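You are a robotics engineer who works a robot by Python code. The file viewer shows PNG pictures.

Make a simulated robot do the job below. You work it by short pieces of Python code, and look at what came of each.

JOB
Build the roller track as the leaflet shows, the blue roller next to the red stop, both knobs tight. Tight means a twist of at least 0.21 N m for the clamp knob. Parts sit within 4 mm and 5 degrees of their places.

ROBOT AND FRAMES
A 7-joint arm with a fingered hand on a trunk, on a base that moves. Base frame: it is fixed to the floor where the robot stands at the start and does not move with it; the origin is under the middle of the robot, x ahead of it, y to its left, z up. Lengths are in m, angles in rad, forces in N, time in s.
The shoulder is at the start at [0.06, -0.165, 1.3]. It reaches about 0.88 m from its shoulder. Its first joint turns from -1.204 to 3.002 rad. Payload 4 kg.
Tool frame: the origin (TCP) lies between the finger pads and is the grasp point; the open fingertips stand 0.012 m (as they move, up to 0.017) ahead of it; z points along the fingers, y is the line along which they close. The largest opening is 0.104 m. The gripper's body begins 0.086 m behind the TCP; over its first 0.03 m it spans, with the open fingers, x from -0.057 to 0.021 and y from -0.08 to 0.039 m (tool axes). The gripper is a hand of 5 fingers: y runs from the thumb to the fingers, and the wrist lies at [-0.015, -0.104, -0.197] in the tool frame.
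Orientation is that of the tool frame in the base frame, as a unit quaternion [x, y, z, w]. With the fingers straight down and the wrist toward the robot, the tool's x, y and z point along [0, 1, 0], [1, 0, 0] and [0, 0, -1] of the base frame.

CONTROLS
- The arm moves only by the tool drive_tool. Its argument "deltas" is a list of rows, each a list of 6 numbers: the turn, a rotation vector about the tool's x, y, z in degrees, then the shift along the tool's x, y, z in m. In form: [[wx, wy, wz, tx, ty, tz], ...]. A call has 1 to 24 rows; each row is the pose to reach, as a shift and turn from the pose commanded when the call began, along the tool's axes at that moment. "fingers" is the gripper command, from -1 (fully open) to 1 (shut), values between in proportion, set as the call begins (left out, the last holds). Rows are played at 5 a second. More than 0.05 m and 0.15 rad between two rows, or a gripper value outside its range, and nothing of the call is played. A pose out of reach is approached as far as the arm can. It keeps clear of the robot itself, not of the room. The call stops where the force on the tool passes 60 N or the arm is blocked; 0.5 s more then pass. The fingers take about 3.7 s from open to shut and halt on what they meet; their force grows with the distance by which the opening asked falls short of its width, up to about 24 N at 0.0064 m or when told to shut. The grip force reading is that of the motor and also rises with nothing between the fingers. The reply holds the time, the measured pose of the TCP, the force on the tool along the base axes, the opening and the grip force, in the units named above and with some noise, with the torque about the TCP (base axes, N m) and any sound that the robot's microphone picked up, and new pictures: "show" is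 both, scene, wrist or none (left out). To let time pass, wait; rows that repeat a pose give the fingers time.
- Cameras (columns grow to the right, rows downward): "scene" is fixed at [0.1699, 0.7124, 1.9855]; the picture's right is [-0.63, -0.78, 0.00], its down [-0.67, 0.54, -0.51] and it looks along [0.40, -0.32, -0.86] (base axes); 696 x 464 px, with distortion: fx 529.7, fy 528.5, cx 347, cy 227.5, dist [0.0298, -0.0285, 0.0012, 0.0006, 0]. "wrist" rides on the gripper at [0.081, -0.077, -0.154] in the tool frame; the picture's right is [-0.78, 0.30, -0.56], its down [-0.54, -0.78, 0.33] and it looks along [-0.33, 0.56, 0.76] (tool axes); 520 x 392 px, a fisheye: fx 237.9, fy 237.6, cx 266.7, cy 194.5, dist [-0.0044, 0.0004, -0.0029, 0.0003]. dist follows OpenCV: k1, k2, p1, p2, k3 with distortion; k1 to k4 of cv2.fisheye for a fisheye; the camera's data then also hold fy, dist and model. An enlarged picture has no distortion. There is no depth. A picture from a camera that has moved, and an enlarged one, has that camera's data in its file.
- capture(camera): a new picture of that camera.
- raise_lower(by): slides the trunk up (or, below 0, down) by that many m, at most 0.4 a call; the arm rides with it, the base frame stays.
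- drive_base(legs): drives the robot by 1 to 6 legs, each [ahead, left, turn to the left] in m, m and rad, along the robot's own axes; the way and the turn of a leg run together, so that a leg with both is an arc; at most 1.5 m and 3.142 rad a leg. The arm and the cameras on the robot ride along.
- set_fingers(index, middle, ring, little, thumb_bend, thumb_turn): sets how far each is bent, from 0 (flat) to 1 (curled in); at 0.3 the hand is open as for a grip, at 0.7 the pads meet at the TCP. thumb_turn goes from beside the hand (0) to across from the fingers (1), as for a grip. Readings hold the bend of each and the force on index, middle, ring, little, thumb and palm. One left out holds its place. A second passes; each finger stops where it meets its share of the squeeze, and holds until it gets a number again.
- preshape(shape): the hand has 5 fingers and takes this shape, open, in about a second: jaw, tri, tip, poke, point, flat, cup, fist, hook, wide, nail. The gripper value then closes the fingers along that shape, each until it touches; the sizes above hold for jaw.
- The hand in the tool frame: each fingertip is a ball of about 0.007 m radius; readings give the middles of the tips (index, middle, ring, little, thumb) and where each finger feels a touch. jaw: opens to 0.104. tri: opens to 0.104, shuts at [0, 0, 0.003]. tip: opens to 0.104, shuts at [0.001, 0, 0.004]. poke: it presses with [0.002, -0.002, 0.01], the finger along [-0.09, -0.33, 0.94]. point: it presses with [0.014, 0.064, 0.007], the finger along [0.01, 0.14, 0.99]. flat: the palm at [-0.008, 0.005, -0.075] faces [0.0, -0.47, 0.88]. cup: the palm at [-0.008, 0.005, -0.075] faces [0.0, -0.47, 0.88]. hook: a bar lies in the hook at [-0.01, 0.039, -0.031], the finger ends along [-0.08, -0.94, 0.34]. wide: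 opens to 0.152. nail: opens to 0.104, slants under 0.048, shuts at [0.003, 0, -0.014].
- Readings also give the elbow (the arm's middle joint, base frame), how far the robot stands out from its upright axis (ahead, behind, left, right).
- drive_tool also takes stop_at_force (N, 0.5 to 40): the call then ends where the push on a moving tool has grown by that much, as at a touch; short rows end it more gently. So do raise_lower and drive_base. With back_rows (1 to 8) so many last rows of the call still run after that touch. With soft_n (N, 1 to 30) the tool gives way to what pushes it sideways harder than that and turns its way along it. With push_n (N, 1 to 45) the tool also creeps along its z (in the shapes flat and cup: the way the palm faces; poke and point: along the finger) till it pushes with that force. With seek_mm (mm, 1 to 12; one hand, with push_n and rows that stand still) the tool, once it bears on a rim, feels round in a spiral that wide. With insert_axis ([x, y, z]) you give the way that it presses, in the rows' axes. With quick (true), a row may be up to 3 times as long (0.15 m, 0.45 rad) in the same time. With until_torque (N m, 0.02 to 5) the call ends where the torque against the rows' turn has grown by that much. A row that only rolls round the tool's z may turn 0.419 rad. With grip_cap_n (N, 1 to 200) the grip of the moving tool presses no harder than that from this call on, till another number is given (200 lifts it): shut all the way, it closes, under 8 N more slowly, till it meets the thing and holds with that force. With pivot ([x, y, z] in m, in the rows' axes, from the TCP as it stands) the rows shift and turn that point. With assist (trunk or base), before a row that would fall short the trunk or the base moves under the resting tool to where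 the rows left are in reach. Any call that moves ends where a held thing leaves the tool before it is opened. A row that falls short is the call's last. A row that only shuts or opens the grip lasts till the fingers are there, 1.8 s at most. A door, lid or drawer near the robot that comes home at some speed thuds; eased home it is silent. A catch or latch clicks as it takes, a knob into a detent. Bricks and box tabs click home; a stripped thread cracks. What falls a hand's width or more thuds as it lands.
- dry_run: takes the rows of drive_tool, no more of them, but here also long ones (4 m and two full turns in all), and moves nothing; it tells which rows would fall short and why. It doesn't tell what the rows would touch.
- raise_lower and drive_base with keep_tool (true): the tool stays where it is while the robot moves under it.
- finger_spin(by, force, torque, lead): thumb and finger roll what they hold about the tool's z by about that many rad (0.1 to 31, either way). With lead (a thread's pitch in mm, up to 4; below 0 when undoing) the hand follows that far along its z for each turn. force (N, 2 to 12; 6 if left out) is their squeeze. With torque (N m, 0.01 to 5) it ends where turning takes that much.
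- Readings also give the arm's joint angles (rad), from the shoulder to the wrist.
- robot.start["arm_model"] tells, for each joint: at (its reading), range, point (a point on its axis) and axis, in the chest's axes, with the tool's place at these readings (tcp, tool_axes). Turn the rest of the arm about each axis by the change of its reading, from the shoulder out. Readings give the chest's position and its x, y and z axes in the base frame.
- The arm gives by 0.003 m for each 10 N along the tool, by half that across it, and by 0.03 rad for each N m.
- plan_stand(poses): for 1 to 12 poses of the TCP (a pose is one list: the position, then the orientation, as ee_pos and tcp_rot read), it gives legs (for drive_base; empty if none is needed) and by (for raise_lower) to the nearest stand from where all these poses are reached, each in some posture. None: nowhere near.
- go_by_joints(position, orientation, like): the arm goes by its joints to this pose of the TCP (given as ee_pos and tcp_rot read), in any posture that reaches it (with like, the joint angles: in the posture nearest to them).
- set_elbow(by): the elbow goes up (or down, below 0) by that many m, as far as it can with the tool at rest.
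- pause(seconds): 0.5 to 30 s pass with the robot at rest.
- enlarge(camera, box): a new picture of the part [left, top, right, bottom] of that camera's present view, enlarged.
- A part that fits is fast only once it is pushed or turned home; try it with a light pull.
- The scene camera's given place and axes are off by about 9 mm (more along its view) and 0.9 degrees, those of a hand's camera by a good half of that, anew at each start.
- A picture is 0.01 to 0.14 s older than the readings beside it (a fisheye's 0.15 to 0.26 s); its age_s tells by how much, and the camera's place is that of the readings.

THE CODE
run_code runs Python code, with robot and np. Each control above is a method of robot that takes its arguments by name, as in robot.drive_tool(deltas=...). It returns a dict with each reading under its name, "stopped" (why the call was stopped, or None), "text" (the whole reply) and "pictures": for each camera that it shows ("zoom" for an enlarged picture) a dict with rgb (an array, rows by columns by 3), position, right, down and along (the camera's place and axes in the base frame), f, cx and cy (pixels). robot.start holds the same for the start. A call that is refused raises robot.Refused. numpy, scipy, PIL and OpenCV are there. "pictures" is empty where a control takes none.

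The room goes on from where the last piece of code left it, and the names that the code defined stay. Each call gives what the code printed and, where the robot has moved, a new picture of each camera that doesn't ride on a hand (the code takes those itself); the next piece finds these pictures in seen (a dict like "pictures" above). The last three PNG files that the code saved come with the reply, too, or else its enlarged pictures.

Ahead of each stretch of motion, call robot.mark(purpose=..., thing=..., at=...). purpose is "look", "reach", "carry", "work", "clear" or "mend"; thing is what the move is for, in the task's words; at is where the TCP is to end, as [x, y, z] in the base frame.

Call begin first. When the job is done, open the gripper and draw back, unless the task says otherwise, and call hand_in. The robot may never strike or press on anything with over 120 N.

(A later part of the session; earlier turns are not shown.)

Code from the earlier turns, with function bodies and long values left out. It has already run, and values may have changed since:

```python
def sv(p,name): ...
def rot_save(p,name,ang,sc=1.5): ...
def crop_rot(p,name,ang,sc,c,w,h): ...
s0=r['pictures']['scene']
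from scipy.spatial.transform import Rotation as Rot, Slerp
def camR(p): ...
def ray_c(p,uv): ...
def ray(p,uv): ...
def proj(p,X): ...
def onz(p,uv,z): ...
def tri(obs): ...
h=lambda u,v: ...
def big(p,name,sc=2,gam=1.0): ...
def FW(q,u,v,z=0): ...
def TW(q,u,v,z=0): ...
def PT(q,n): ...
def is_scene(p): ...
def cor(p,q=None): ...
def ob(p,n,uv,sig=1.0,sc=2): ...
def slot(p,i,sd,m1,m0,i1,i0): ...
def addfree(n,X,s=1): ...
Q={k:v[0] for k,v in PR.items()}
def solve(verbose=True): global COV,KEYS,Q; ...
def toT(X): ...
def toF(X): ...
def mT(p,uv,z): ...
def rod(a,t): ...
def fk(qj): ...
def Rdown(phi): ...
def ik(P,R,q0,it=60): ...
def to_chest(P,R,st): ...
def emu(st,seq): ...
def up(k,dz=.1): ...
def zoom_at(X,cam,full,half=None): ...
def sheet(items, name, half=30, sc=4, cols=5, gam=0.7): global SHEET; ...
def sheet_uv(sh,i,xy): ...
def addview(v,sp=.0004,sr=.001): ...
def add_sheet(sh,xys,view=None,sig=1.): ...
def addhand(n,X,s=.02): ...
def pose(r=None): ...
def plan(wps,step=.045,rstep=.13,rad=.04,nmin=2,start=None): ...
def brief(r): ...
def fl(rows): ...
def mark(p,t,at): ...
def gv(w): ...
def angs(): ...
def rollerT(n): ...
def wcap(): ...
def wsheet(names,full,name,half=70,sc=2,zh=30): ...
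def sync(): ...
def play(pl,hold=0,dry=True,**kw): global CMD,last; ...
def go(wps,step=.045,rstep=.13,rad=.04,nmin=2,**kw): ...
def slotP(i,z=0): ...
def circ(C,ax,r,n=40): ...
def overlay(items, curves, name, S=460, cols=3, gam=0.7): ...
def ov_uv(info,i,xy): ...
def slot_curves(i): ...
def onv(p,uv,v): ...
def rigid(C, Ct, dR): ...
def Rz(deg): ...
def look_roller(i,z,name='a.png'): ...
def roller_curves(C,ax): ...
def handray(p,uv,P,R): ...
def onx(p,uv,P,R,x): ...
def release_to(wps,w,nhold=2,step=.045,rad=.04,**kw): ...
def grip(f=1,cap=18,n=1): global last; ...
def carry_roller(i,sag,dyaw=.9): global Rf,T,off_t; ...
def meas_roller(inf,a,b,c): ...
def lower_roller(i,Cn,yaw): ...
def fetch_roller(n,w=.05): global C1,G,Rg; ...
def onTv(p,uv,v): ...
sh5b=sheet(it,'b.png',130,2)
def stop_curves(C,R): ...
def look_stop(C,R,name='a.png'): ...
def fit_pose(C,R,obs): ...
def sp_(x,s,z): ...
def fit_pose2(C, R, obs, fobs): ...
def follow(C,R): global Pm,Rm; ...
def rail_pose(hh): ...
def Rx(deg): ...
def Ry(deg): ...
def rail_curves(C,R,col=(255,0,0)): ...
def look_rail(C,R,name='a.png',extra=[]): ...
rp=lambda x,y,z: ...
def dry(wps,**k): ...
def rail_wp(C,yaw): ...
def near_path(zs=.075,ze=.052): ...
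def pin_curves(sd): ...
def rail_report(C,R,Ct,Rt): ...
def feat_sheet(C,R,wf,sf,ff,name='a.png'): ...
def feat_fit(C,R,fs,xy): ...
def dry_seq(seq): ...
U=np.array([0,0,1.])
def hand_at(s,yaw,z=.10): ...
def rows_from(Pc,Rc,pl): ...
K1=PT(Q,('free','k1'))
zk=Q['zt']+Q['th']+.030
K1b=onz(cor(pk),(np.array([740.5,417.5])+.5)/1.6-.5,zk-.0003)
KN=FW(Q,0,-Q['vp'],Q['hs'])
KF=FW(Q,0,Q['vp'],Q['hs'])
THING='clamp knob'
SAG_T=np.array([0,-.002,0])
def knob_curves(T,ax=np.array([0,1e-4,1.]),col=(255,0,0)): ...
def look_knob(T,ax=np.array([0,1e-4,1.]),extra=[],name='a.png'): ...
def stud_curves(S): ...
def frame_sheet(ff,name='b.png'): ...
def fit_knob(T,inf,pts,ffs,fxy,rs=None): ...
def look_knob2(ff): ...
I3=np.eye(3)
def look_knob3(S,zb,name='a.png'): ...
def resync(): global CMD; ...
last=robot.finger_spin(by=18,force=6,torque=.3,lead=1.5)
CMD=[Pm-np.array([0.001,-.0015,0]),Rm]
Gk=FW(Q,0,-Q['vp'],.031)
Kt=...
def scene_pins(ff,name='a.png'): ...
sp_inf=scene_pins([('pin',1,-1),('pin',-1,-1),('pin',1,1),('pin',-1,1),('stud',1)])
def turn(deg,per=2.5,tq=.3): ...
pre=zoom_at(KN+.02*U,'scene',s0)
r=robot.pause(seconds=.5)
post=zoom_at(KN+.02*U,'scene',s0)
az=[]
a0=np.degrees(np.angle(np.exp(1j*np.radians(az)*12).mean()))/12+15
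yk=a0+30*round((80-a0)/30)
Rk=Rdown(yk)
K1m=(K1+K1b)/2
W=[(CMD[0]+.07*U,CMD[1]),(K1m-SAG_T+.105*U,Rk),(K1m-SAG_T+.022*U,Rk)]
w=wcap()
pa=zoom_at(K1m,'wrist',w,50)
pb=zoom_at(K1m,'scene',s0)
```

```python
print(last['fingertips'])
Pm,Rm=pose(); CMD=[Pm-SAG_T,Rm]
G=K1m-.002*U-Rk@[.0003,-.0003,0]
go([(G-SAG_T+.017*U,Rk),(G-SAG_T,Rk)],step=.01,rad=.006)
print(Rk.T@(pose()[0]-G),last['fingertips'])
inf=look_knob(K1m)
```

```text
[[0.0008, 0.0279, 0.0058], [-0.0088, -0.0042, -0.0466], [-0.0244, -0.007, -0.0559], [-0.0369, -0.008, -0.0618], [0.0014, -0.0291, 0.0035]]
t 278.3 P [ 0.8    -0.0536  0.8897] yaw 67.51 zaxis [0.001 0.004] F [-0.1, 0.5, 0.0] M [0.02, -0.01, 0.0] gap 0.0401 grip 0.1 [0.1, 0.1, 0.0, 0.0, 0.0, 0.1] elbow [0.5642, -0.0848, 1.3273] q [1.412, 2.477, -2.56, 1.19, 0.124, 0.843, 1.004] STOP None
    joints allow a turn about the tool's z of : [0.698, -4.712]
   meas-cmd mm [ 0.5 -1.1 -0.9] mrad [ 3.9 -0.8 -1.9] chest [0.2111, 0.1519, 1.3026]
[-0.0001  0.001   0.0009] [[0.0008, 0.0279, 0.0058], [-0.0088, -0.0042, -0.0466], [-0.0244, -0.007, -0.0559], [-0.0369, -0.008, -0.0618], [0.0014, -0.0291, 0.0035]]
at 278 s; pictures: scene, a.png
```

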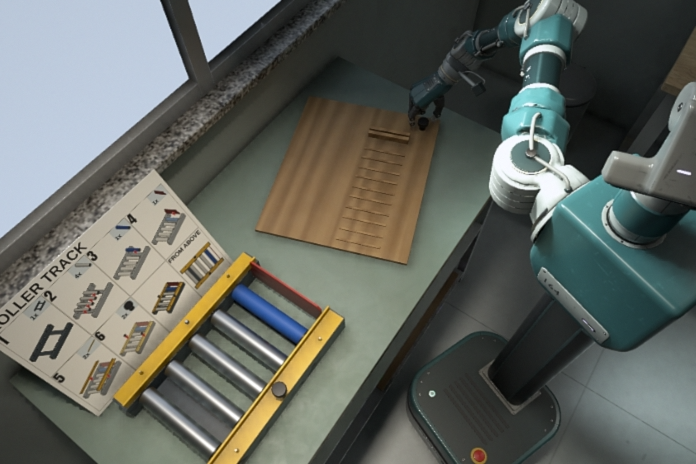

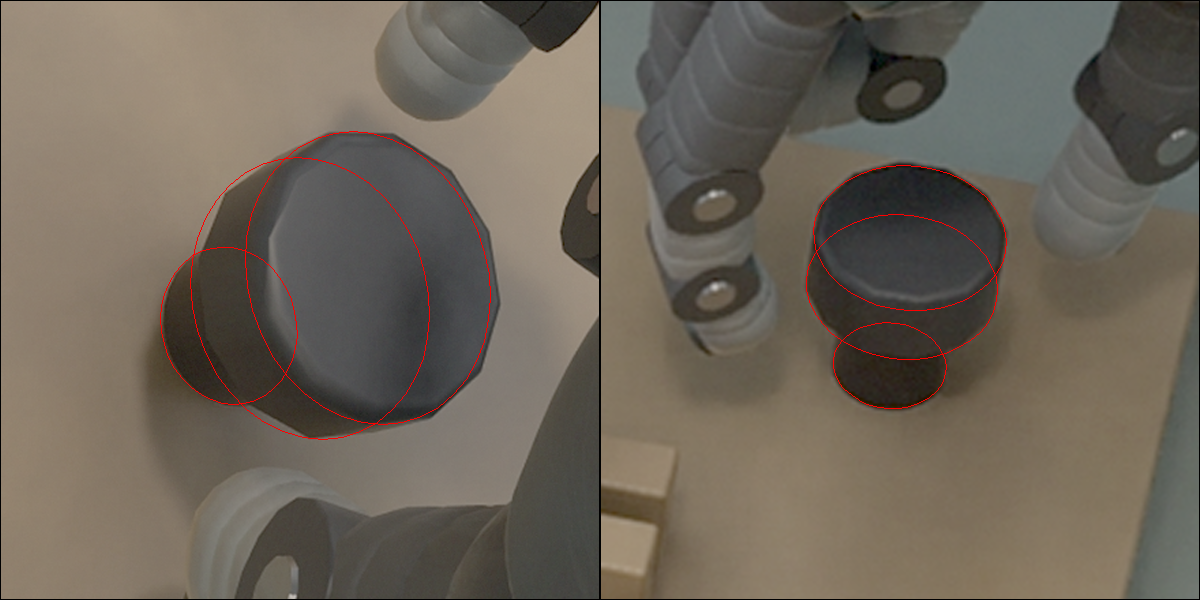

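```python
grip(1,10)
assert last['finger forces'][0]>5 and .02<last['finger_gap']<.03
Pm,Rm=pose(); ft=np.array(last['fingertips']); kt=np.array([.0003,(ft[0,1]+ft[4,1])/2,-.003])
Rs_=Rdown(115); SAG_F=np.array([0,-.0015,.0008])
T=KF+(.030+.008)*U-Rs_@kt-SAG_F
W=[(CMD[0]+.05*U,CMD[1]),(CMD[0]+(T-CMD[0])*[.25,.25,0]+.125*U,Rdown(80)),(T+.055*U,Rs_),(T,Rs_)]
print(dry(W))
mark('carry',THING,T-.010*U)
go(W,rad=.045)
Pm,Rm=pose(); Kt=Pm+Rm@kt; kax=-Rm[:,2]; print(toF(Kt),last['fingertips'])
FFk=[('pin',1,1),('pin',-1,1),('pin',1,-1),('pin',-1,-1)]
inf,ffs=look_knob2(FFk)
```

```text
t 279.8 P [ 0.8002 -0.0536  0.8899] yaw 67.51 zaxis [0.001 0.004] F [0.0, -0.6, 0.0] M [-0.02, 0.03, -0.04] gap 0.0202 grip 10.0 [10.6, 0.0, 0.1, 0.0, 10.6, 0.0] elbow [0.5671, -0.0843, 1.3269] q [1.412, 2.477, -2.56, 1.19, 0.124, 0.843, 1.002] STOP None
    mean force : [0.02, 0.06, 0.23]
    touch : [[-0.0002, 0.0123, 0.0042], None, None, None, [-0.0002, -0.0176, 0.0022]]
    joints allow a turn about the tool's z of : [0.698, -4.712]
[[-0.0007, 0.0169, 0.0037], [-0.008, -0.003, -0.0528], [-0.0255, -0.0072, -0.061], [-0.0358, -0.0079, -0.0666], [0.0004, -0.0217, 0.0025]]
(22, 'would fall short: row 20, 21, 22 (row 20: joint 1 at its end (1 is at the shoulder); short by 0.005 m and 0.0 rad; another posture of the arm reaches the last pose; with assist the robot looks for a place from which the rows are in reach)')
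would fall short: row 20, 21, 22 (row 20: joint 1 at its end (1 is at the shoulder); short by 0.005 m and 0.0 rad; another posture of the arm reaches the last pose; with assist the robot looks for a place from which the rows are in reach)
fingertips at the last pose, as now bent (base frame): [[0.698, 0.748, 0.95], [0.714, 0.734, 1.006], [0.73, 0.737, 1.015], [0.74, 0.74, 1.021], [0.714, 0.713, 0.951]]
Traceback (most recent call last):
  File "code91", line 10, in <module>
    go(W,rad=.045)
    ~~^^^^^^^^^^^^
  File "code22", line 20, in go
    def go(wps,step=.045,rstep=.13,rad=.04,nmin=2,**kw): return play(plan(wps,step,rstep,rad,nmin,start=CMD),**kw)
                                                                ~~~~^^^^^^^^^^^^^^^^^^^^^^^^^^^^^^^^^^^^^^^^^^^^^^
  File "code22", line 11, in play
    if not t.startswith('every row'): print(t); raise RuntimeError('reach')
                                                ^^^^^^^^^^^^^^^^^^^^^^^^^^^
RuntimeError: reach
at 280 s; pictures: scene
```

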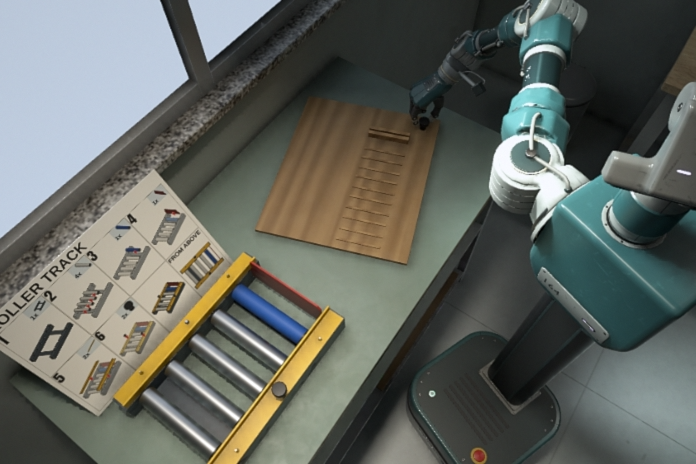

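```python
def dry_pl(pl,extra=[]):
    n=24-len(extra); sub=pl if len(pl)<=n else [pl[i] for i in np.linspace(0,len(pl)-1,n).astype(int)]
    return dry_seq(sub+extra)
res={}
for ye in (100,115):
 for ym in (68,85,105):
  for dx in (-.08,0,.06):
    Re=Rdown(ye); T=KF+.038*U-Re@kt-SAG_F
    W=[(CMD[0]+.05*U,CMD[1]),(CMD[0]+(T-CMD[0])*[.4,.4,0]+[dx,0,.115],Rdown(ym)),(T+.05*U,Re),(T,Re)]
    print(ye,ym,dx,dry_pl(plan(W,rad=.06,start=CMD),[(T-.02*U,Re),(T-.02*U,Rdown(60))])[:90])
inf=look_knob(K1m)
```

```text
100 68 -0.08 would fall short: row 21, 22, 23, 24 (row 21: joint 1 at its end (1 is at the shoulder); s
100 68 0 would fall short: row 21, 22, 23, 24 (row 21: joint 1 at its end (1 is at the shoulder); s
100 68 0.06 would fall short: row 21, 22, 23, 24 (row 21: joint 1 at its end (1 is at the shoulder); s
100 85 -0.08 would fall short: row 21, 22, 23, 24 (row 21: joint 1 at its end (1 is at the shoulder); s
100 85 0 would fall short: row 21, 22, 23, 24 (row 21: joint 1 at its end (1 is at the shoulder); s
100 85 0.06 would fall short: row 21, 22, 23, 24 (row 21: joint 1 at its end (1 is at the shoulder); s
100 105 -0.08 would fall short: row 21, 22, 23, 24 (row 21: joint 1 at its end (1 is at the shoulder); s
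100 105 0 would fall short: row 21, 22, 23, 24 (row 21: joint 1 at its end (1 is at the shoulder); s
100 105 0.06 would fall short: row 24 (row 24: joint 5, 7 at its end (1 is at the shoulder); short by 0
115 68 -0.08 would fall short: row 21, 22, 23, 24 (row 21: joint 1 at its end (1 is at the shoulder); s
115 68 0 would fall short: row 20, 21, 22, 23, 24 (row 20: joint 1 at its end (1 is at the shoulder
115 68 0.06 would fall short: row 20, 21, 22, 23, 24 (row 20: joint 1 at its end (1 is at the shoulder
115 85 -0.08 would fall short: row 21, 22, 23, 24 (row 21: joint 1 at its end (1 is at the shoulder); s
115 85 0 would fall short: row 20, 21, 22, 23, 24 (row 20: joint 1 at its end (1 is at the shoulder
115 85 0.06 would fall short: row 20, 21, 22, 23, 24 (row 20: joint 1 at its end (1 is at the shoulder
115 105 -0.08 would fall short: row 20, 21, 22, 23, 24 (row 20: joint 1 at its end (1 is at the shoulder
115 105 0 would fall short: row 24 (row 24: joint 5, 7 at its end (1 is at the shoulder); short by 0
115 105 0.06 would fall short: row 24 (row 24: joint 5, 7 at its end (1 is at the shoulder); short by 0
at 280 s; pictures: scene, a.png
```

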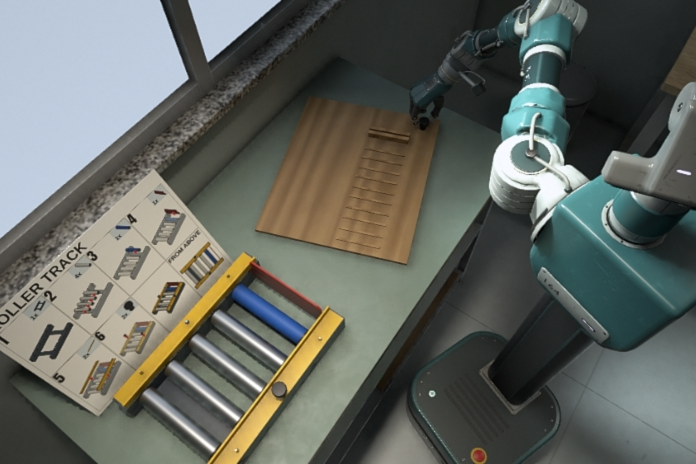

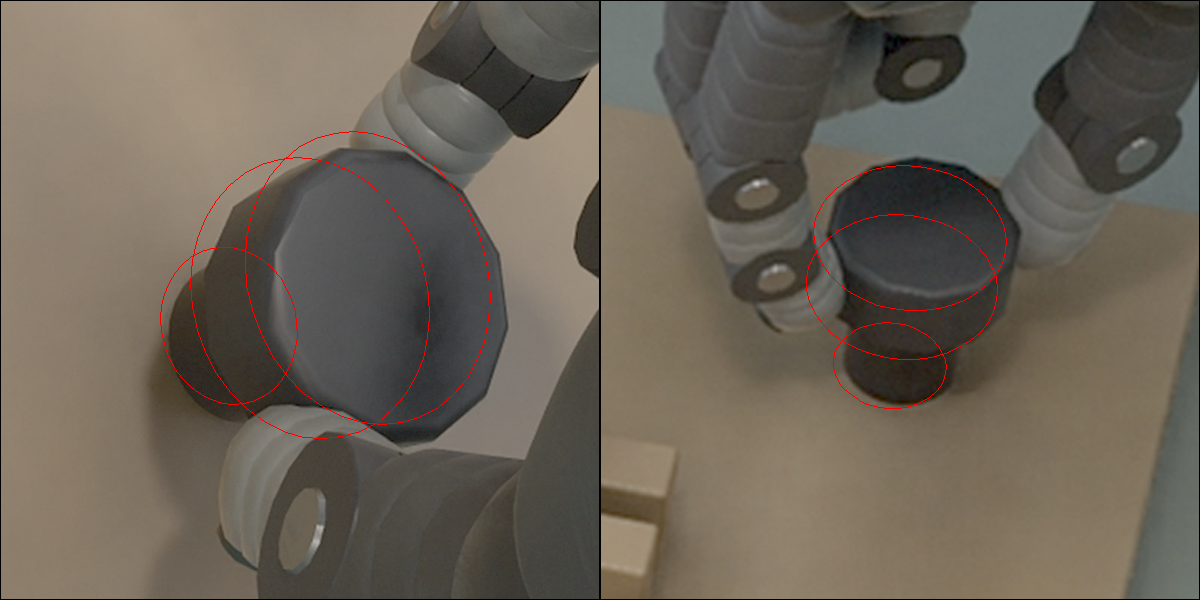

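```python
ch=np.array(last['chest position']); st=(ch[0],ch[1],1.465,ch[2]); Rc=rod([0,0,1],1.465)
qa,e=ik(*to_chest(pose()[0]+.10*U,CMD[1],st),np.array(last['joint angles']),it=8); print(qa,e)
Re=Rdown(110); Tg=KF+.095*U
qb,e=ik(*to_chest(Tg,Re,st),np.array([1.1,1.25,-1.35,1.3,1.5,-.7,-.3]),it=8); print(qb,e)
for s in np.linspace(0,1,11):
    p,R,pts,_=fk(qa+(qb-qa)*s); p=ch+Rc@p; R=Rc@R
    print(round(s,1),p.round(3),toF(p).round(3),'tilt',np.degrees(np.arccos(-R[2,2])).round(0),'yaw',np.degrees(np.arctan2(R[1,1],R[0,1])).round(0),'wrist',toF(ch+Rc@pts[5]).round(2))
for ye in (90,105):
 for mid in [(.66,.2),(.58,.45),(.75,.3)]:
  for zz in (.99,1.03):
    Re=Rdown(ye); T=KF+.038*U-Re@kt-SAG_F
    W=[(CMD[0]+.06*U,CMD[1]),(np.array([*mid,zz]),Rdown(80)),(T+.05*U,Re),(T,Re)]
    print(ye,mid,zz,dry_pl(plan(W,rad=.06,start=CMD),[(T-.02*U,Re),(T-.02*U,Rdown(60))])[:90])
```

```text
[ 1.1222  2.5291 -2.3839  1.3437  0.1753  0.9025  1.0682] 1.4631501110159813e-14
[ 1.2008  1.0876 -1.2573  1.0473  1.816  -0.9288 -0.6592] 7.738657820121683e-13
code93:8: RuntimeWarning: invalid value encountered in arccos
  print(round(s,1),p.round(3),toF(p).round(3),'tilt',np.degrees(np.arccos(-R[2,2])).round(0),'yaw',np.degrees(np.arctan2(R[1,1],R[0,1])).round(0),'wrist',toF(ch+Rc@pts[5]).round(2))
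0.0 [ 0.8   -0.054  0.99 ] [0.781 0.017 0.081] tilt nan yaw 68.0 wrist [ 0.87 -0.03  0.28]
0.1 [0.899 0.022 0.993] [0.733 0.131 0.084] tilt 14.0 yaw 72.0 wrist [0.82 0.04 0.27]
0.2 [0.976 0.107 1.001] [0.671 0.227 0.093] tilt 25.0 yaw 74.0 wrist [0.75 0.11 0.26]
0.3 [1.028 0.196 1.011] [0.598 0.3   0.102] tilt 33.0 yaw 75.0 wrist [0.67 0.16 0.26]
0.4 [1.055 0.284 1.017] [0.519 0.349 0.108] tilt 37.0 yaw 75.0 wrist [0.59 0.19 0.25]
0.5 [1.056 0.372 1.016] [0.436 0.373 0.107] tilt 37.0 yaw 75.0 wrist [0.5  0.22 0.25]
0.6 [1.033 0.457 1.009] [0.347 0.372 0.1  ] tilt 34.0 yaw 75.0 wrist [0.41 0.23 0.26]
0.7 [0.983 0.538 1.   ] [0.256 0.345 0.091] tilt 28.0 yaw 78.0 wrist [0.33 0.22 0.26]
0.8 [0.91  0.614 0.994] [0.163 0.293 0.085] tilt 20.0 yaw 85.0 wrist [0.24 0.21 0.27]
0.9 [0.815 0.68  0.998] [0.076 0.219 0.089] tilt 10.0 yaw 96.0 wrist [0.17 0.18 0.29]
1.0 [0.707 0.73  1.016] [0.    0.127 0.107] tilt nan yaw 110.0 wrist [0.1  0.15 0.3 ]
90 (0.66, 0.2) 0.99 every row is in reach
90 (0.66, 0.2) 1.03 every row is in reach
90 (0.58, 0.45) 0.99 every row is in reach
90 (0.58, 0.45) 1.03 every row is in reach
90 (0.75, 0.3) 0.99 would fall short: row 22, 23, 24 (row 22: joint 1 at its end (1 is at the shoulder); short
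90 (0.75, 0.3) 1.03 would fall short: row 22, 23, 24 (row 22: joint 1 at its end (1 is at the shoulder); short
105 (0.66, 0.2) 0.99 would fall short: row 22, 23, 24 (row 22: joint 1 at its end (1 is at the shoulder); short
105 (0.66, 0.2) 1.03 would fall short: row 22, 23, 24 (row 22: joint 1 at its end (1 is at the shoulder); short
105 (0.58, 0.45) 0.99 every row is in reach
105 (0.58, 0.45) 1.03 every row is in reach
105 (0.75, 0.3) 0.99 would fall short: row 21, 22, 23, 24 (row 21: joint 1 at its end (1 is at the shoulder); s
105 (0.75, 0.3) 1.03 would fall short: row 21, 22, 23, 24 (row 21: joint 1 at its end (1 is at the shoulder); s
at 280 s; pictures: scene
```

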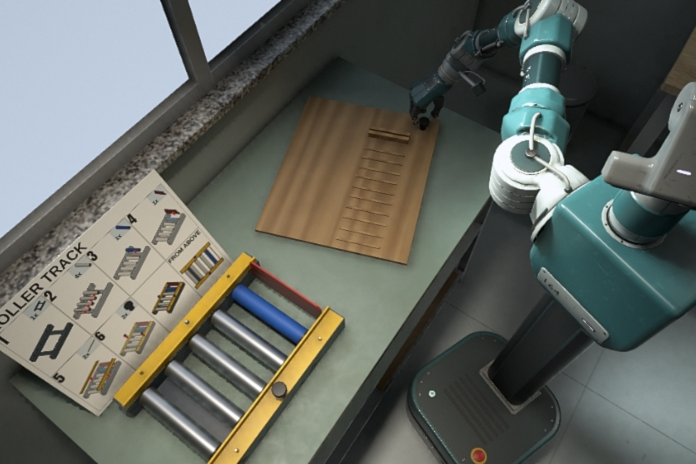

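```python
Re=Rdown(105); T=KF+.038*U-Re@kt-SAG_F
W=[(CMD[0]+.06*U,CMD[1]),(np.array([.58,.45,1.02]),Rdown(80)),(T+.05*U,Re),(T,Re)]
t=dry_pl(plan(W,rad=.06,start=CMD),[(T-.02*U,Re),(T-.02*U,Rdown(60))]); print(t,len(plan(W,step=.048,rad=.06,start=CMD))); assert t.startswith('every')
mark('carry',THING,T-.010*U)
go(W,step=.048,rad=.06)
Pm,Rm=pose(); Kt=Pm+Rm@kt; kax=-Rm[:,2]; print(toF(Kt),last['fingertips'])
FFk=[('pin',1,1),('pin',-1,1),('pin',1,-1),('pin',-1,-1)]
inf,ffs=look_knob2(FFk)
```

```text
every row is in reach 22
t 285.4 P [0.7038 0.7327 0.9543] yaw 105.06 zaxis [ 0.    -0.002] F [0.4, 0.4, -0.6] M [-0.04, 0.0, 0.0] gap 0.0204 grip 10.0 [10.3, 0.0, 0.0, 0.1, 10.4, 0.0] elbow [0.6806, 0.3278, 1.2146] q [1.035, 1.072, -1.166, 1.084, 1.703, -0.806, -0.543] STOP None
    touch : [[-0.0007, 0.0122, 0.0054], None, None, None, [-0.0001, -0.017, 0.0028]]
    joints allow a turn about the tool's z of : [2.618, -0.698]
   meas-cmd mm [-2.9 -0.9 -1.1] mrad [-2.  -0.3  1.1] chest [0.2116, 0.1577, 1.3003]
[-0.0013  0.124   0.0484] [[-0.0007, 0.0169, 0.0037], [-0.0086, -0.0017, -0.0577], [-0.025, -0.0039, -0.0656], [-0.0365, -0.0052, -0.0712], [0.0004, -0.0217, 0.0025]]
at 285 s; pictures: scene, a.png, b.png
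```

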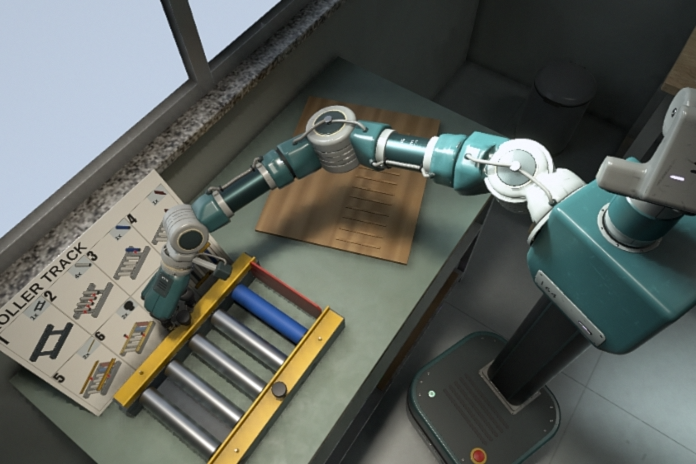

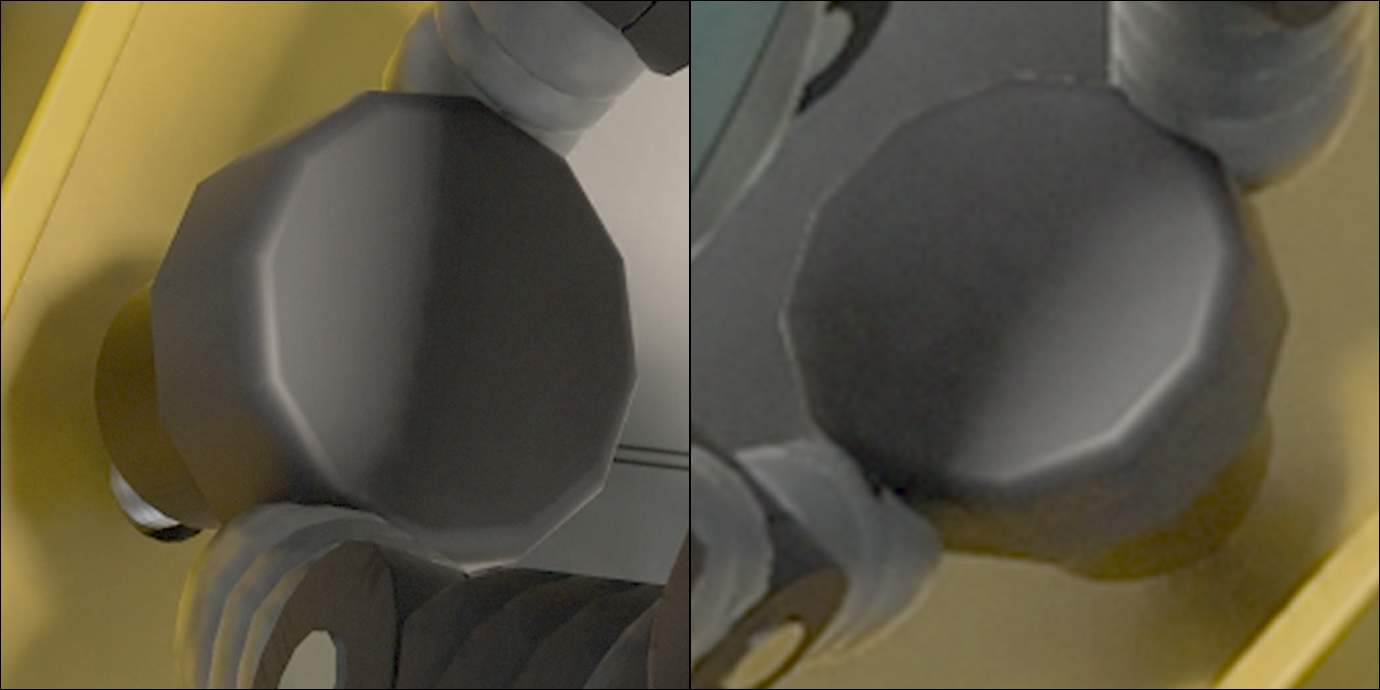

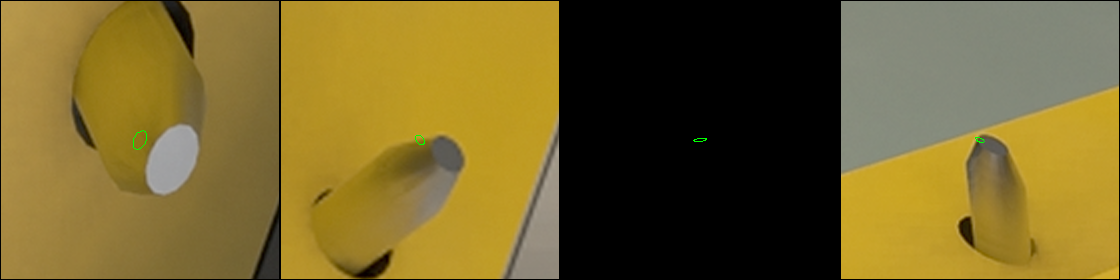

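```python
Kt,kax=fit_knob(Kt,inf,{(0,'top'):[(367,91),(473,97),(565,159),(625,259),(637,377),(602,490),(521,559)],(0,'low'):[(197,186),(150,290),(160,411),(221,522)],(0,'stem'):[(118,315),(94,385),(104,452),(150,505),(200,528)],
 (1,'top'):[(1115,88),(1216,155),(782,318),(815,208),(1003,80)],(1,'low'):[(1289,320),(1056,560)],(1,'stem'):[(1270,450),(1237,525),(1170,570),(1110,579)]},ffs,{0:(172,159),1:(447,153),3:(992,146)})
print(Rm.T@(Kt-Pm))
```

```text
res [ 0.1 -0.7  0.2  1.5 -0.3  0.4  0.5  0.3  1.  -0.2  0.1 -0.4  0.7  2.  -0.5 -0.5 -2.1  0.6 -0.1  0.4 -0.9  0.2 -1.9 -1.2  0.3 -0.1 -0.5 -1.2  0.2 -0.7 -0.4
 -0.1  0.3  0.1 -0.  -1.8  0.  -0.7 -0.4  0.3 -0.2 -1.1 -0.4 -0.9] sd [0.2 0.1 0.4 6.3 5.7]
top [-0.0008  0.1219  0.049 ] bottom [-0.0008  0.1219  0.019 ] tilt deg [ 0.0875 -0.0002]
[ 0.0023 -0.003  -0.0036]
at 285 s; pictures: none, as the robot has not moved
```

```python
Kb=Kt-.03*kax
Pb,Ra=rigid(Kb,KF+.003*U,I3)
go([(Pb,Ra)],step=.003)
Rk_=Rot.from_rotvec(np.cross(U,kax)).as_matrix(); Kt,Rk_=follow(Kt,Rk_); kax=Rk_[:,2]; print(toF(Kt),toF(Kt-.03*kax),np.degrees(kax[:2]))
FFk=[('pin',1,1),('pin',-1,1),('pin',-1,-1)]
inf,ffs=look_knob2(FFk)
```

```text
t 286.4 P [0.7093 0.7315 0.9501] yaw 105.06 zaxis [ 0.    -0.002] F [-0.1, 0.2, -0.1] M [0.02, 0.01, 0.03] gap 0.0204 grip 9.7 [10.3, 0.0, 0.1, 0.1, 10.4, 0.0] elbow [0.6829, 0.3272, 1.213] q [1.03, 1.065, -1.157, 1.056, 1.719, -0.812, -0.574] STOP None
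    touch : [[-0.0002, 0.0121, 0.005], None, None, None, [-0.0001, -0.0171, 0.0032]]
    joints allow a turn about the tool's z of : [2.443, -0.524]
   meas-cmd mm [-2.1 -2.5 -1.5] mrad [-2.  -0.3  1.1] chest [0.2117, 0.1579, 1.3003]
[0.0018 0.1269 0.0448] [0.0018 0.1269 0.0148] [ 0.0875 -0.0002]
at 286 s; pictures: scene, a.png, b.png
```

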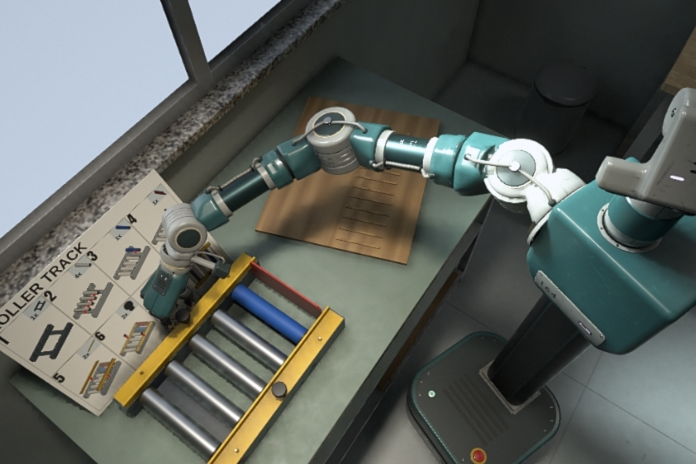

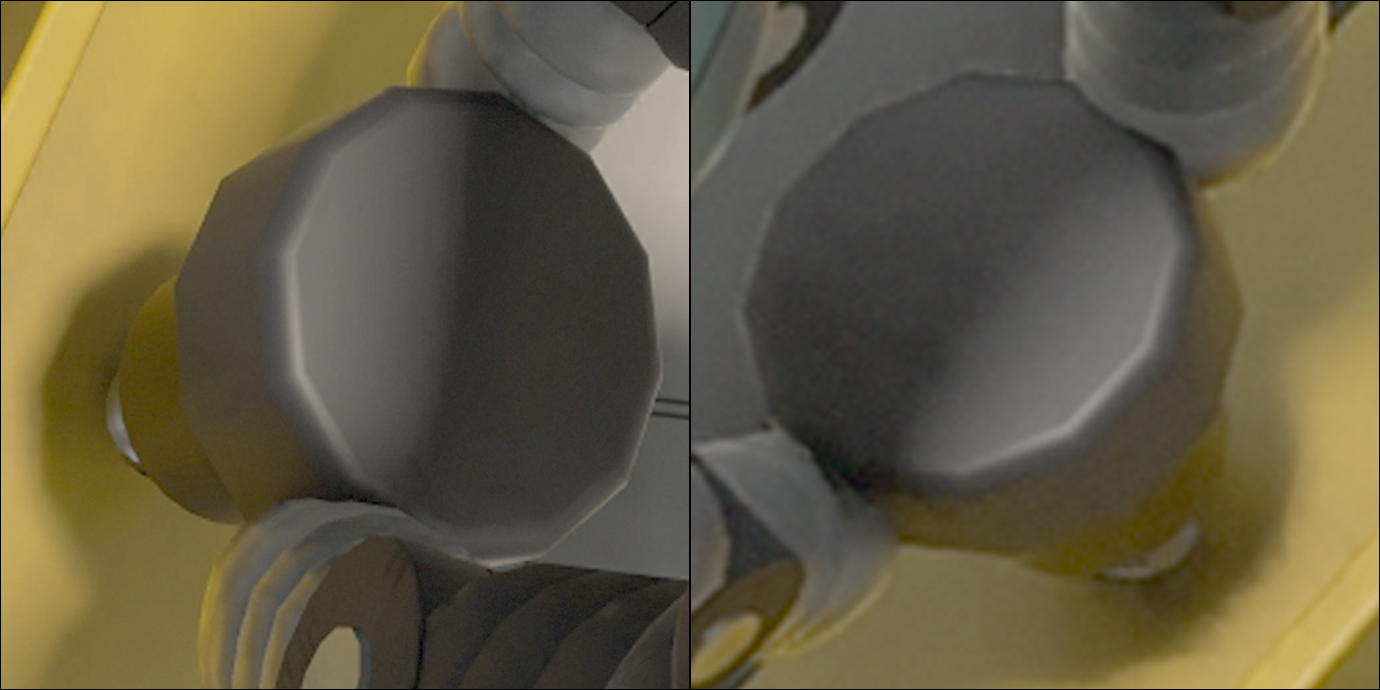

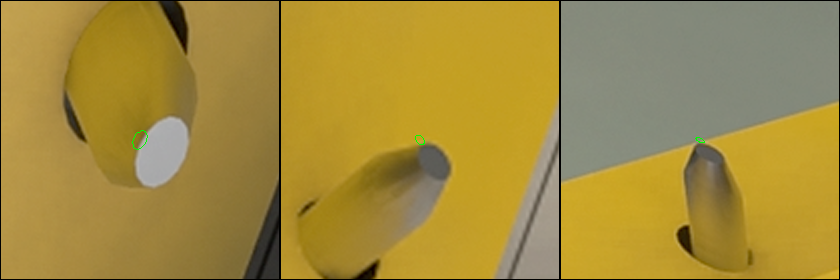

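```python
Kt,kax=fit_knob(Kt,inf,{(0,'top'):[(391,86),(498,92),(589,154),(649,254),(662,372),(627,485),(545,554)],(0,'low'):[(221,181),(174,285),(184,406),(245,517)],(0,'stem'):[(142,310),(118,380),(128,447),(174,500),(224,523)],
 (1,'top'):[(1072,83),(1173,150),(742,310),(774,202),(962,73)],(1,'low'):[(1246,312)],(1,'stem'):[(1227,443),(1192,521),(1127,564),(1067,573)]},ffs,{0:(162,152),1:(434,161),2:(709,154)})
print(toF(onz(*ov_uv(sp_inf,4,(1258,137)),KF[2])))
```

```text
res [-0.1 -0.7  0.1  1.3 -0.1  0.4  0.4  0.2  0.7 -0.5 -0.3  0.3  1.3  2.3 -0.5 -0.7 -1.8  0.7 -1.1  0.4  0.4 -0.4 -1.8 -0.3 -0.4 -0.5 -1.6  0.1 -1.3 -0.6 -0.
  0.1  0.   0.2 -1.5  0.1  0.4 -0.1  0.1 -0.1 -0.8 -0.5 -0.6] sd [0.2 0.1 0.4 6.3 6. ]
top [0.0009 0.1269 0.0463] bottom [0.001  0.1268 0.0163] tilt deg [0.0744 0.2758]
[0.0001 0.1269 0.0122]
at 286 s; pictures: none, as the robot has not moved
```

```python
Kb=Kt-.03*kax; KF=FW(Q,.0001,.1268,Q['hs'])
Pa,Ra=rigid(Kb,KF+.002*U,I3); Pb,_=rigid(Kb,KF-.0045*U,I3)
go([(Pa,Ra),(Pb,Ra)],step=.0012,rad=.0005,stop_at_force=3.5)
Rk_=Rot.from_rotvec(np.cross(U,kax)).as_matrix(); Kt,Rk_=follow(Kt,Rk_); kax=Rk_[:,2]; print(toF(Kt),toF(Kt-.03*kax),np.degrees(kax[:2]))
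inf,ffs=look_knob2(FFk)
```

```text
t 289.0 P [0.7091 0.7337 0.9451] yaw 105.06 zaxis [ 0.    -0.002] F [-3.4, -1.4, 1.9] M [-0.03, -0.01, -0.04] gap 0.0205 grip 9.9 [10.2, 0.0, 0.0, 0.0, 11.3, 0.1] elbow [0.679, 0.3289, 1.2077] q [1.021, 1.049, -1.154, 1.031, 1.724, -0.808, -0.592] STOP stopped in row 10: the force on the tool changed by as much as was asked; the commanded pose now lies on the row's line, as far along as the tool got
    touch : [[0.0003, 0.0118, 0.0047], None, None, None, [0.0009, -0.0171, 0.0032]]
    joints allow a turn about the tool's z of : [2.443, -0.524]
    stopped in row 10 : the force on the tool changed by as much as was asked; the commanded pose now lies on the row's line, as far along as the tool got
   meas-cmd mm [-2.1 -2.5 -1.5] mrad [-2.  -0.3  1.1] chest [0.2095, 0.1574, 1.2992]
[-0.0013  0.1273  0.0413] [-0.0012  0.1272  0.0113] [0.0744 0.2758]
at 289 s; pictures: scene, a.png, b.png
```

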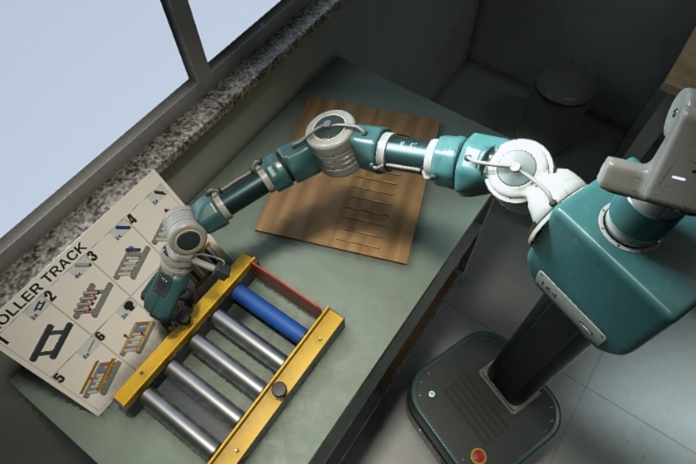

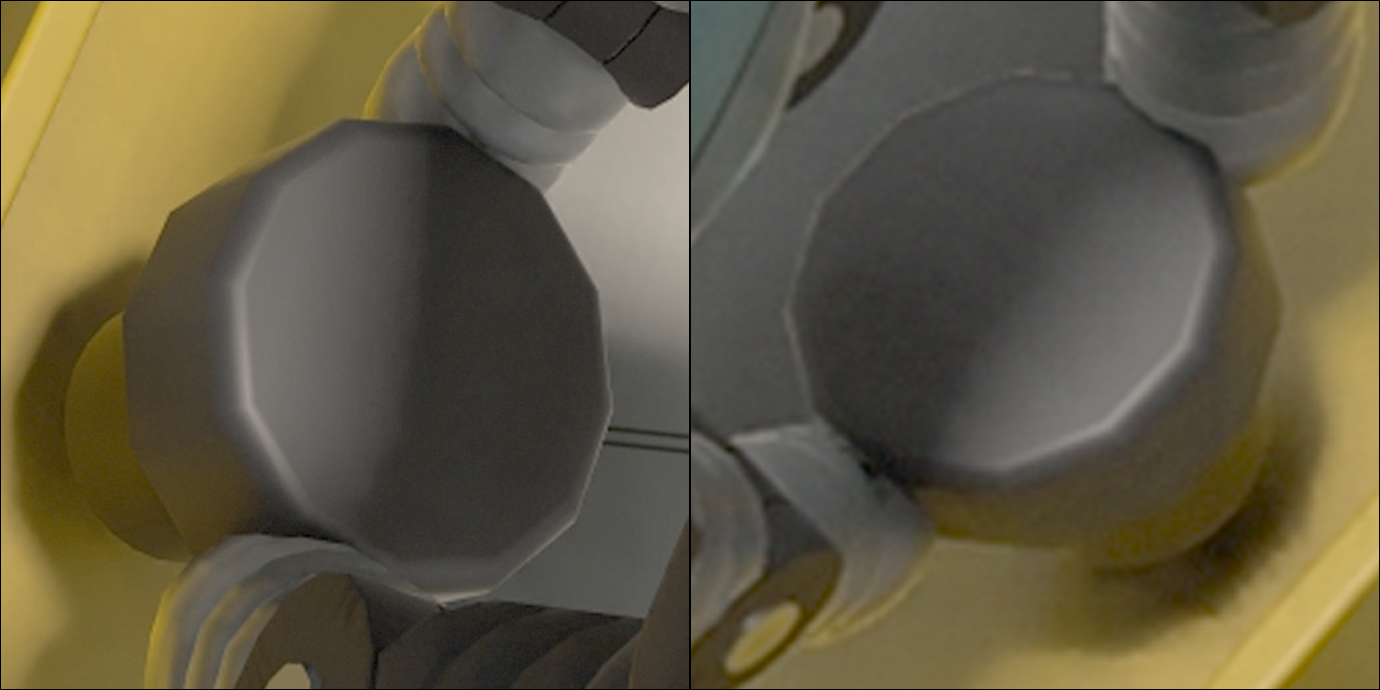

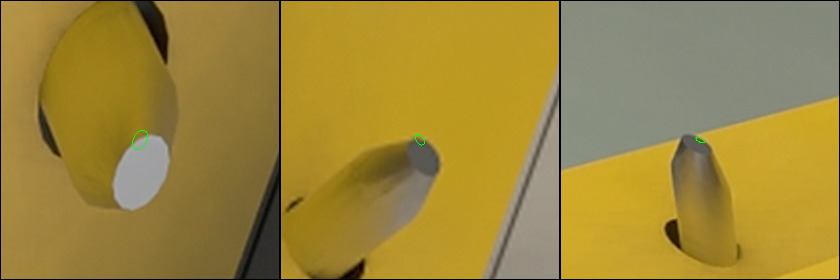

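```python
Kt,kax=fit_knob(Kt,inf,{(0,'top'):[(342,119),(448,126),(539,190),(599,291),(612,410),(576,522),(495,591)],(0,'low'):[(170,213),(123,317),(132,438),(194,552)],(0,'stem'):[(88,345),(64,417),(74,484),(120,538),(172,561)],
 (1,'top'):[(1113,84),(1214,150),(785,308),(818,200),(1008,72)],(1,'low'):[(1284,310)],(1,'stem'):[(1266,440),(1232,515),(1165,561),(1110,569)]},ffs,{0:(141,172),1:(423,158),2:(695,144)})
print(Rm.T@(Kt-Pm),last['fingertips'])
```

```text
res [-0.3 -0.6 -0.3  1.   0.1  0.2  0.1  0.4  0.5 -0.9 -0.8 -0.3  0.8  2.2 -0.2 -0.6 -2.   1.3 -0.7  0.5  0.7  0.5 -1.5 -0.2  0.3 -0.2 -0.5  0.2 -0.6 -0.5  0.4
  0.2  0.1  0.1 -1.1  0.9 -0.1  0.4 -0.3 -0.2 -0.2  0.3 -1.4] sd [0.2 0.1 0.4 6.3 6. ]
top [-0.0002  0.1268  0.0396] bottom [-0.0001  0.1267  0.0096] tilt deg [0.1965 0.1848]
[ 0.0028 -0.0032 -0.0035] [[0.0002, 0.0159, 0.0041], [-0.0086, -0.0017, -0.0577], [-0.025, -0.0039, -0.0656], [-0.0365, -0.0052, -0.0712], [0.0017, -0.022, 0.003]]
at 289 s; pictures: none, as the robot has not moved
```

```python
mark('work',THING,FW(Q,0,Q['vp'],.031))
last=robot.finger_spin(by=19.0,force=6,lead=1.7); print(last['text']); resync()
Kt=FW(Q,0,.1268,.0345); kax=np.array([0,1e-4,1.]); Pm,Rm=pose()
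inf,ffs=look_knob2(FFk)
```

```text
time: 346.3
ee_pos: [0.7102, 0.7342, 0.9405]
tcp_rot: [-0.131, 0.991, -0.001, 0.0]
force: [-0.3, 0.4, 1.0]
moment: [-0.01, 0.03, -0.02]
finger_gap: 0.0303
gripper_force: 0.1
shape: tip
bend: [0.59, 0.96, 0.98, 0.99, 0.58, 1.0]
finger forces: [0.0, 0.0, 0.1, 0.0, 0.0, 0.0]
fingertips: [[0.0057, 0.0205, 0.0051], [-0.0084, -0.0019, -0.051], [-0.0252, -0.005, -0.0588], [-0.0364, -0.0056, -0.065], [-0.0049, -0.0251, 0.0032]]
joint angles: [1.012, 1.044, -1.15, 1.023, 1.726, -0.799, -0.6]
elbow: [0.6781, 0.3275, 1.2069]
trunk travel left (down, up): [-0.795, 0.115]
robot x, y, heading: [0.2034, 0.1573, 1.463]
stands out: [0.677, 0.24, 0.24, 0.545]
chest position: [0.2118, 0.1591, 1.3004]
chest axes: [[0.1058, 0.9944, -0.0025], [-0.9944, 0.1058, 0.0039], [0.0042, 0.0021, 1.0]]
fingers rolled: 18.815
strokes: 29
stopped: it turns too hard, or the strokes slip, at about 0.14 N m
at 346 s; pictures: scene, a.png, b.png
```

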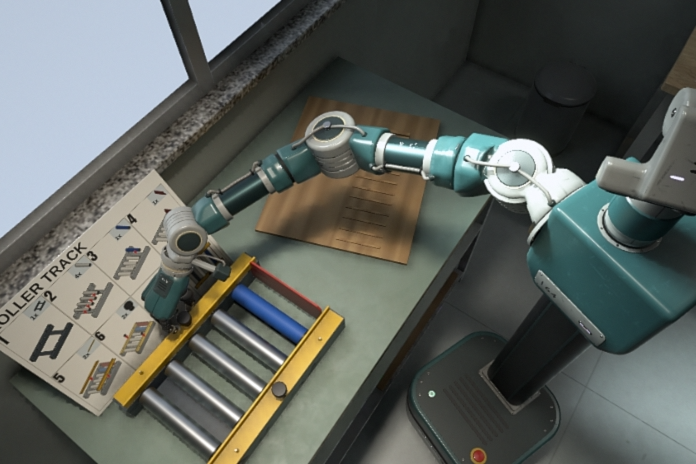

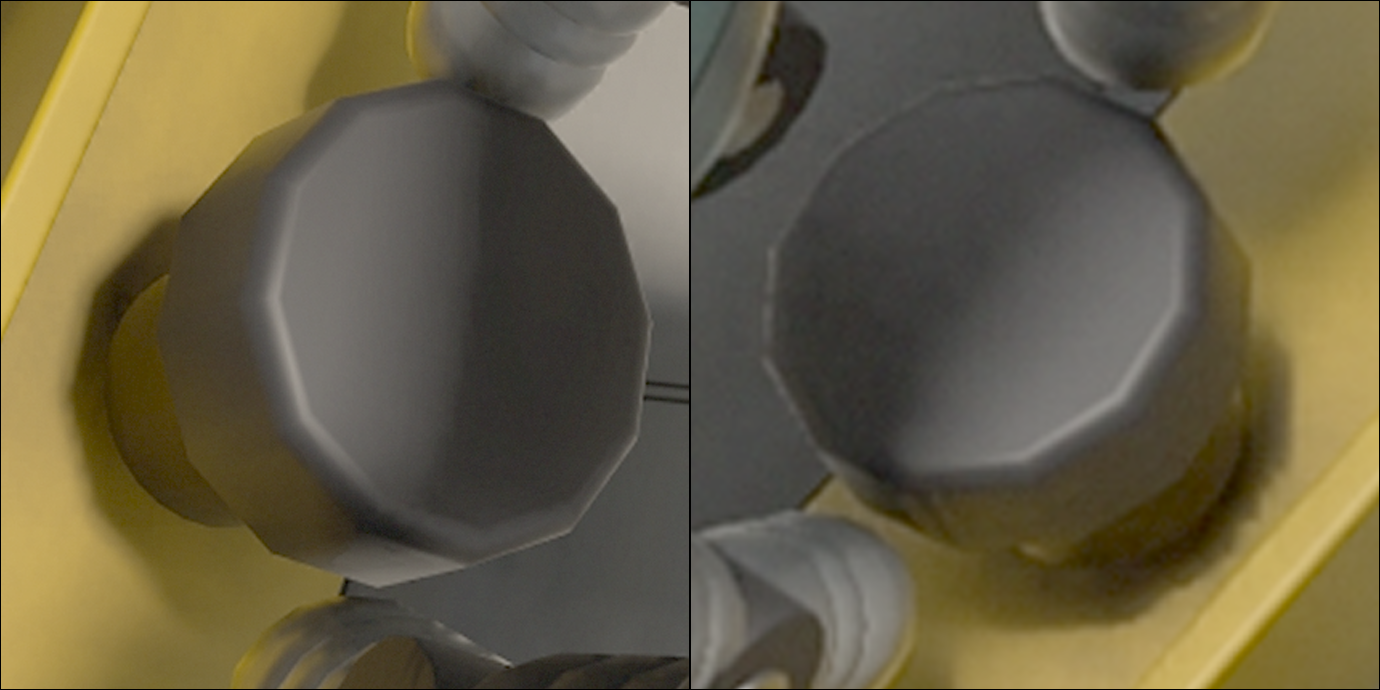

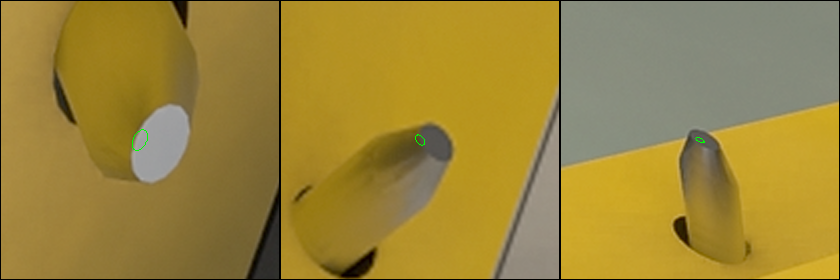

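```python
Kt,kax=fit_knob(Kt,inf,{(0,'top'):[(443,80),(544,120),(619,206),(653,319),(639,435),(576,530)],(0,'low'):[(252,140),(182,217),(158,333),(189,460),(274,555),(383,587)],(0,'stem'):[(130,305),(106,380),(118,448),(165,503),(218,527)],
 (1,'top'):[(1153,118),(763,355),(772,246),(939,84)],(1,'low'):[(1252,263)]},ffs,{0:(161,144),1:(435,143),2:(703,141)})
print(Rm.T@(Kt-Pm))
grip(1,22,2)
assert last['finger forces'][0]>12 and abs(last['touch'][4][1])<.022
pre=zoom_at(KF+.02*U,'scene',s0)
piv=CMD[0]+CMD[1]@[.001,-.0025,0]; m0=last['moment'][2]
def turn_about(piv,angles,**kw):
    return play([(piv+Rz(-a)@(CMD[0]-piv),Rz(-a)@CMD[1]) for a in angles],**kw)
turn_about(piv,np.arange(2,37,2),until_torque=float(np.clip(.32-max(m0,0),.05,.32)))
print(last['fingertips'])
post=zoom_at(KF+.02*U,'scene',s0)
overlay([(pre,KF+.02*U,65),(post,KF+.02*U,65)],[],'a.png',450,2,.5);
```

```text
res [-1.  -0.5  0.7  0.3 -0.8 -0.2  0.5  0.5 -0.3 -0.  -0.3  0.2 -0.  -0.   0.6 -0.8  0.4 -0.5 -0.1  0.2  0.7  0.3 -0.5 -0.1 -0.7 -0.5  0.5  0.1  0.4  0.  -0.9
 -0.2 -0.4 -0.3  0.1 -0.5 -0.6  0.1 -0.1] sd [ 0.2  0.1  0.4  7.8 10.2]
top [-0.      0.1269  0.0349] bottom [-0.0001  0.1265  0.0049] tilt deg [0.7158 0.0664]
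[ 0.004  -0.0035 -0.0033]
t 347.8 P [0.7101 0.7345 0.9409] yaw 105.29 zaxis [-0.002 -0.002] F [-0.3, -1.5, -1.1] M [-0.03, 0.03, 0.12] gap 0.0191 grip 21.7 [20.5, 0.0, 0.0, 0.0, 23.2, 0.0] elbow [0.6746, 0.3319, 1.2104] q [1.012, 1.044, -1.15, 1.023, 1.728, -0.801, -0.602] STOP None
    mean force : [0.57, -0.54, -0.01]
    touch : [[0.0002, 0.0129, 0.0035], None, None, None, [-0.0021, -0.0166, 0.0027]]
    joints allow a turn about the tool's z of : [2.443, -0.524]
[[-0.0004, 0.0153, 0.0044], [-0.008, -0.0038, -0.0537], [-0.0249, -0.0075, -0.0605], [-0.0355, -0.0085, -0.0669], [-0.0038, -0.0204, 0.003]]
t 351.8 P [0.7125 0.7312 0.9385] yaw 82.09 zaxis [-0.002 -0.006] F [3.0, -0.7, 0.4] M [-0.03, -0.02, 0.32] gap 0.0204 grip 22.2 [21.3, 0.0, 0.0, 0.0, 25.1, 0.0] elbow [0.6835, 0.3135, 1.2165] q [1.033, 1.105, -1.251, 1.218, 1.285, -0.7, 0.195] STOP stopped in row 13: the torque grew by the amount asked; the commanded pose is now the measured one
    touch : [[0.0027, 0.0132, 0.0041], None, None, None, [0.0024, -0.0165, 0.0025]]
    joints allow a turn about the tool's z of : [2.094, -0.873]
    stopped in row 13 : the torque grew by the amount asked; the commanded pose is now the measured one
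   meas-cmd mm [-0.1 -1.2  0.4] mrad [-2.2  1.7  5. ] chest [0.2129, 0.1584, 1.3]
[[0.0018, 0.017, 0.0041], [-0.0081, -0.0018, -0.0588], [-0.0252, -0.0046, -0.0654], [-0.0367, -0.0059, -0.0713], [0.0002, -0.02, 0.0027]]
at 352 s; pictures: scene, a.png
```

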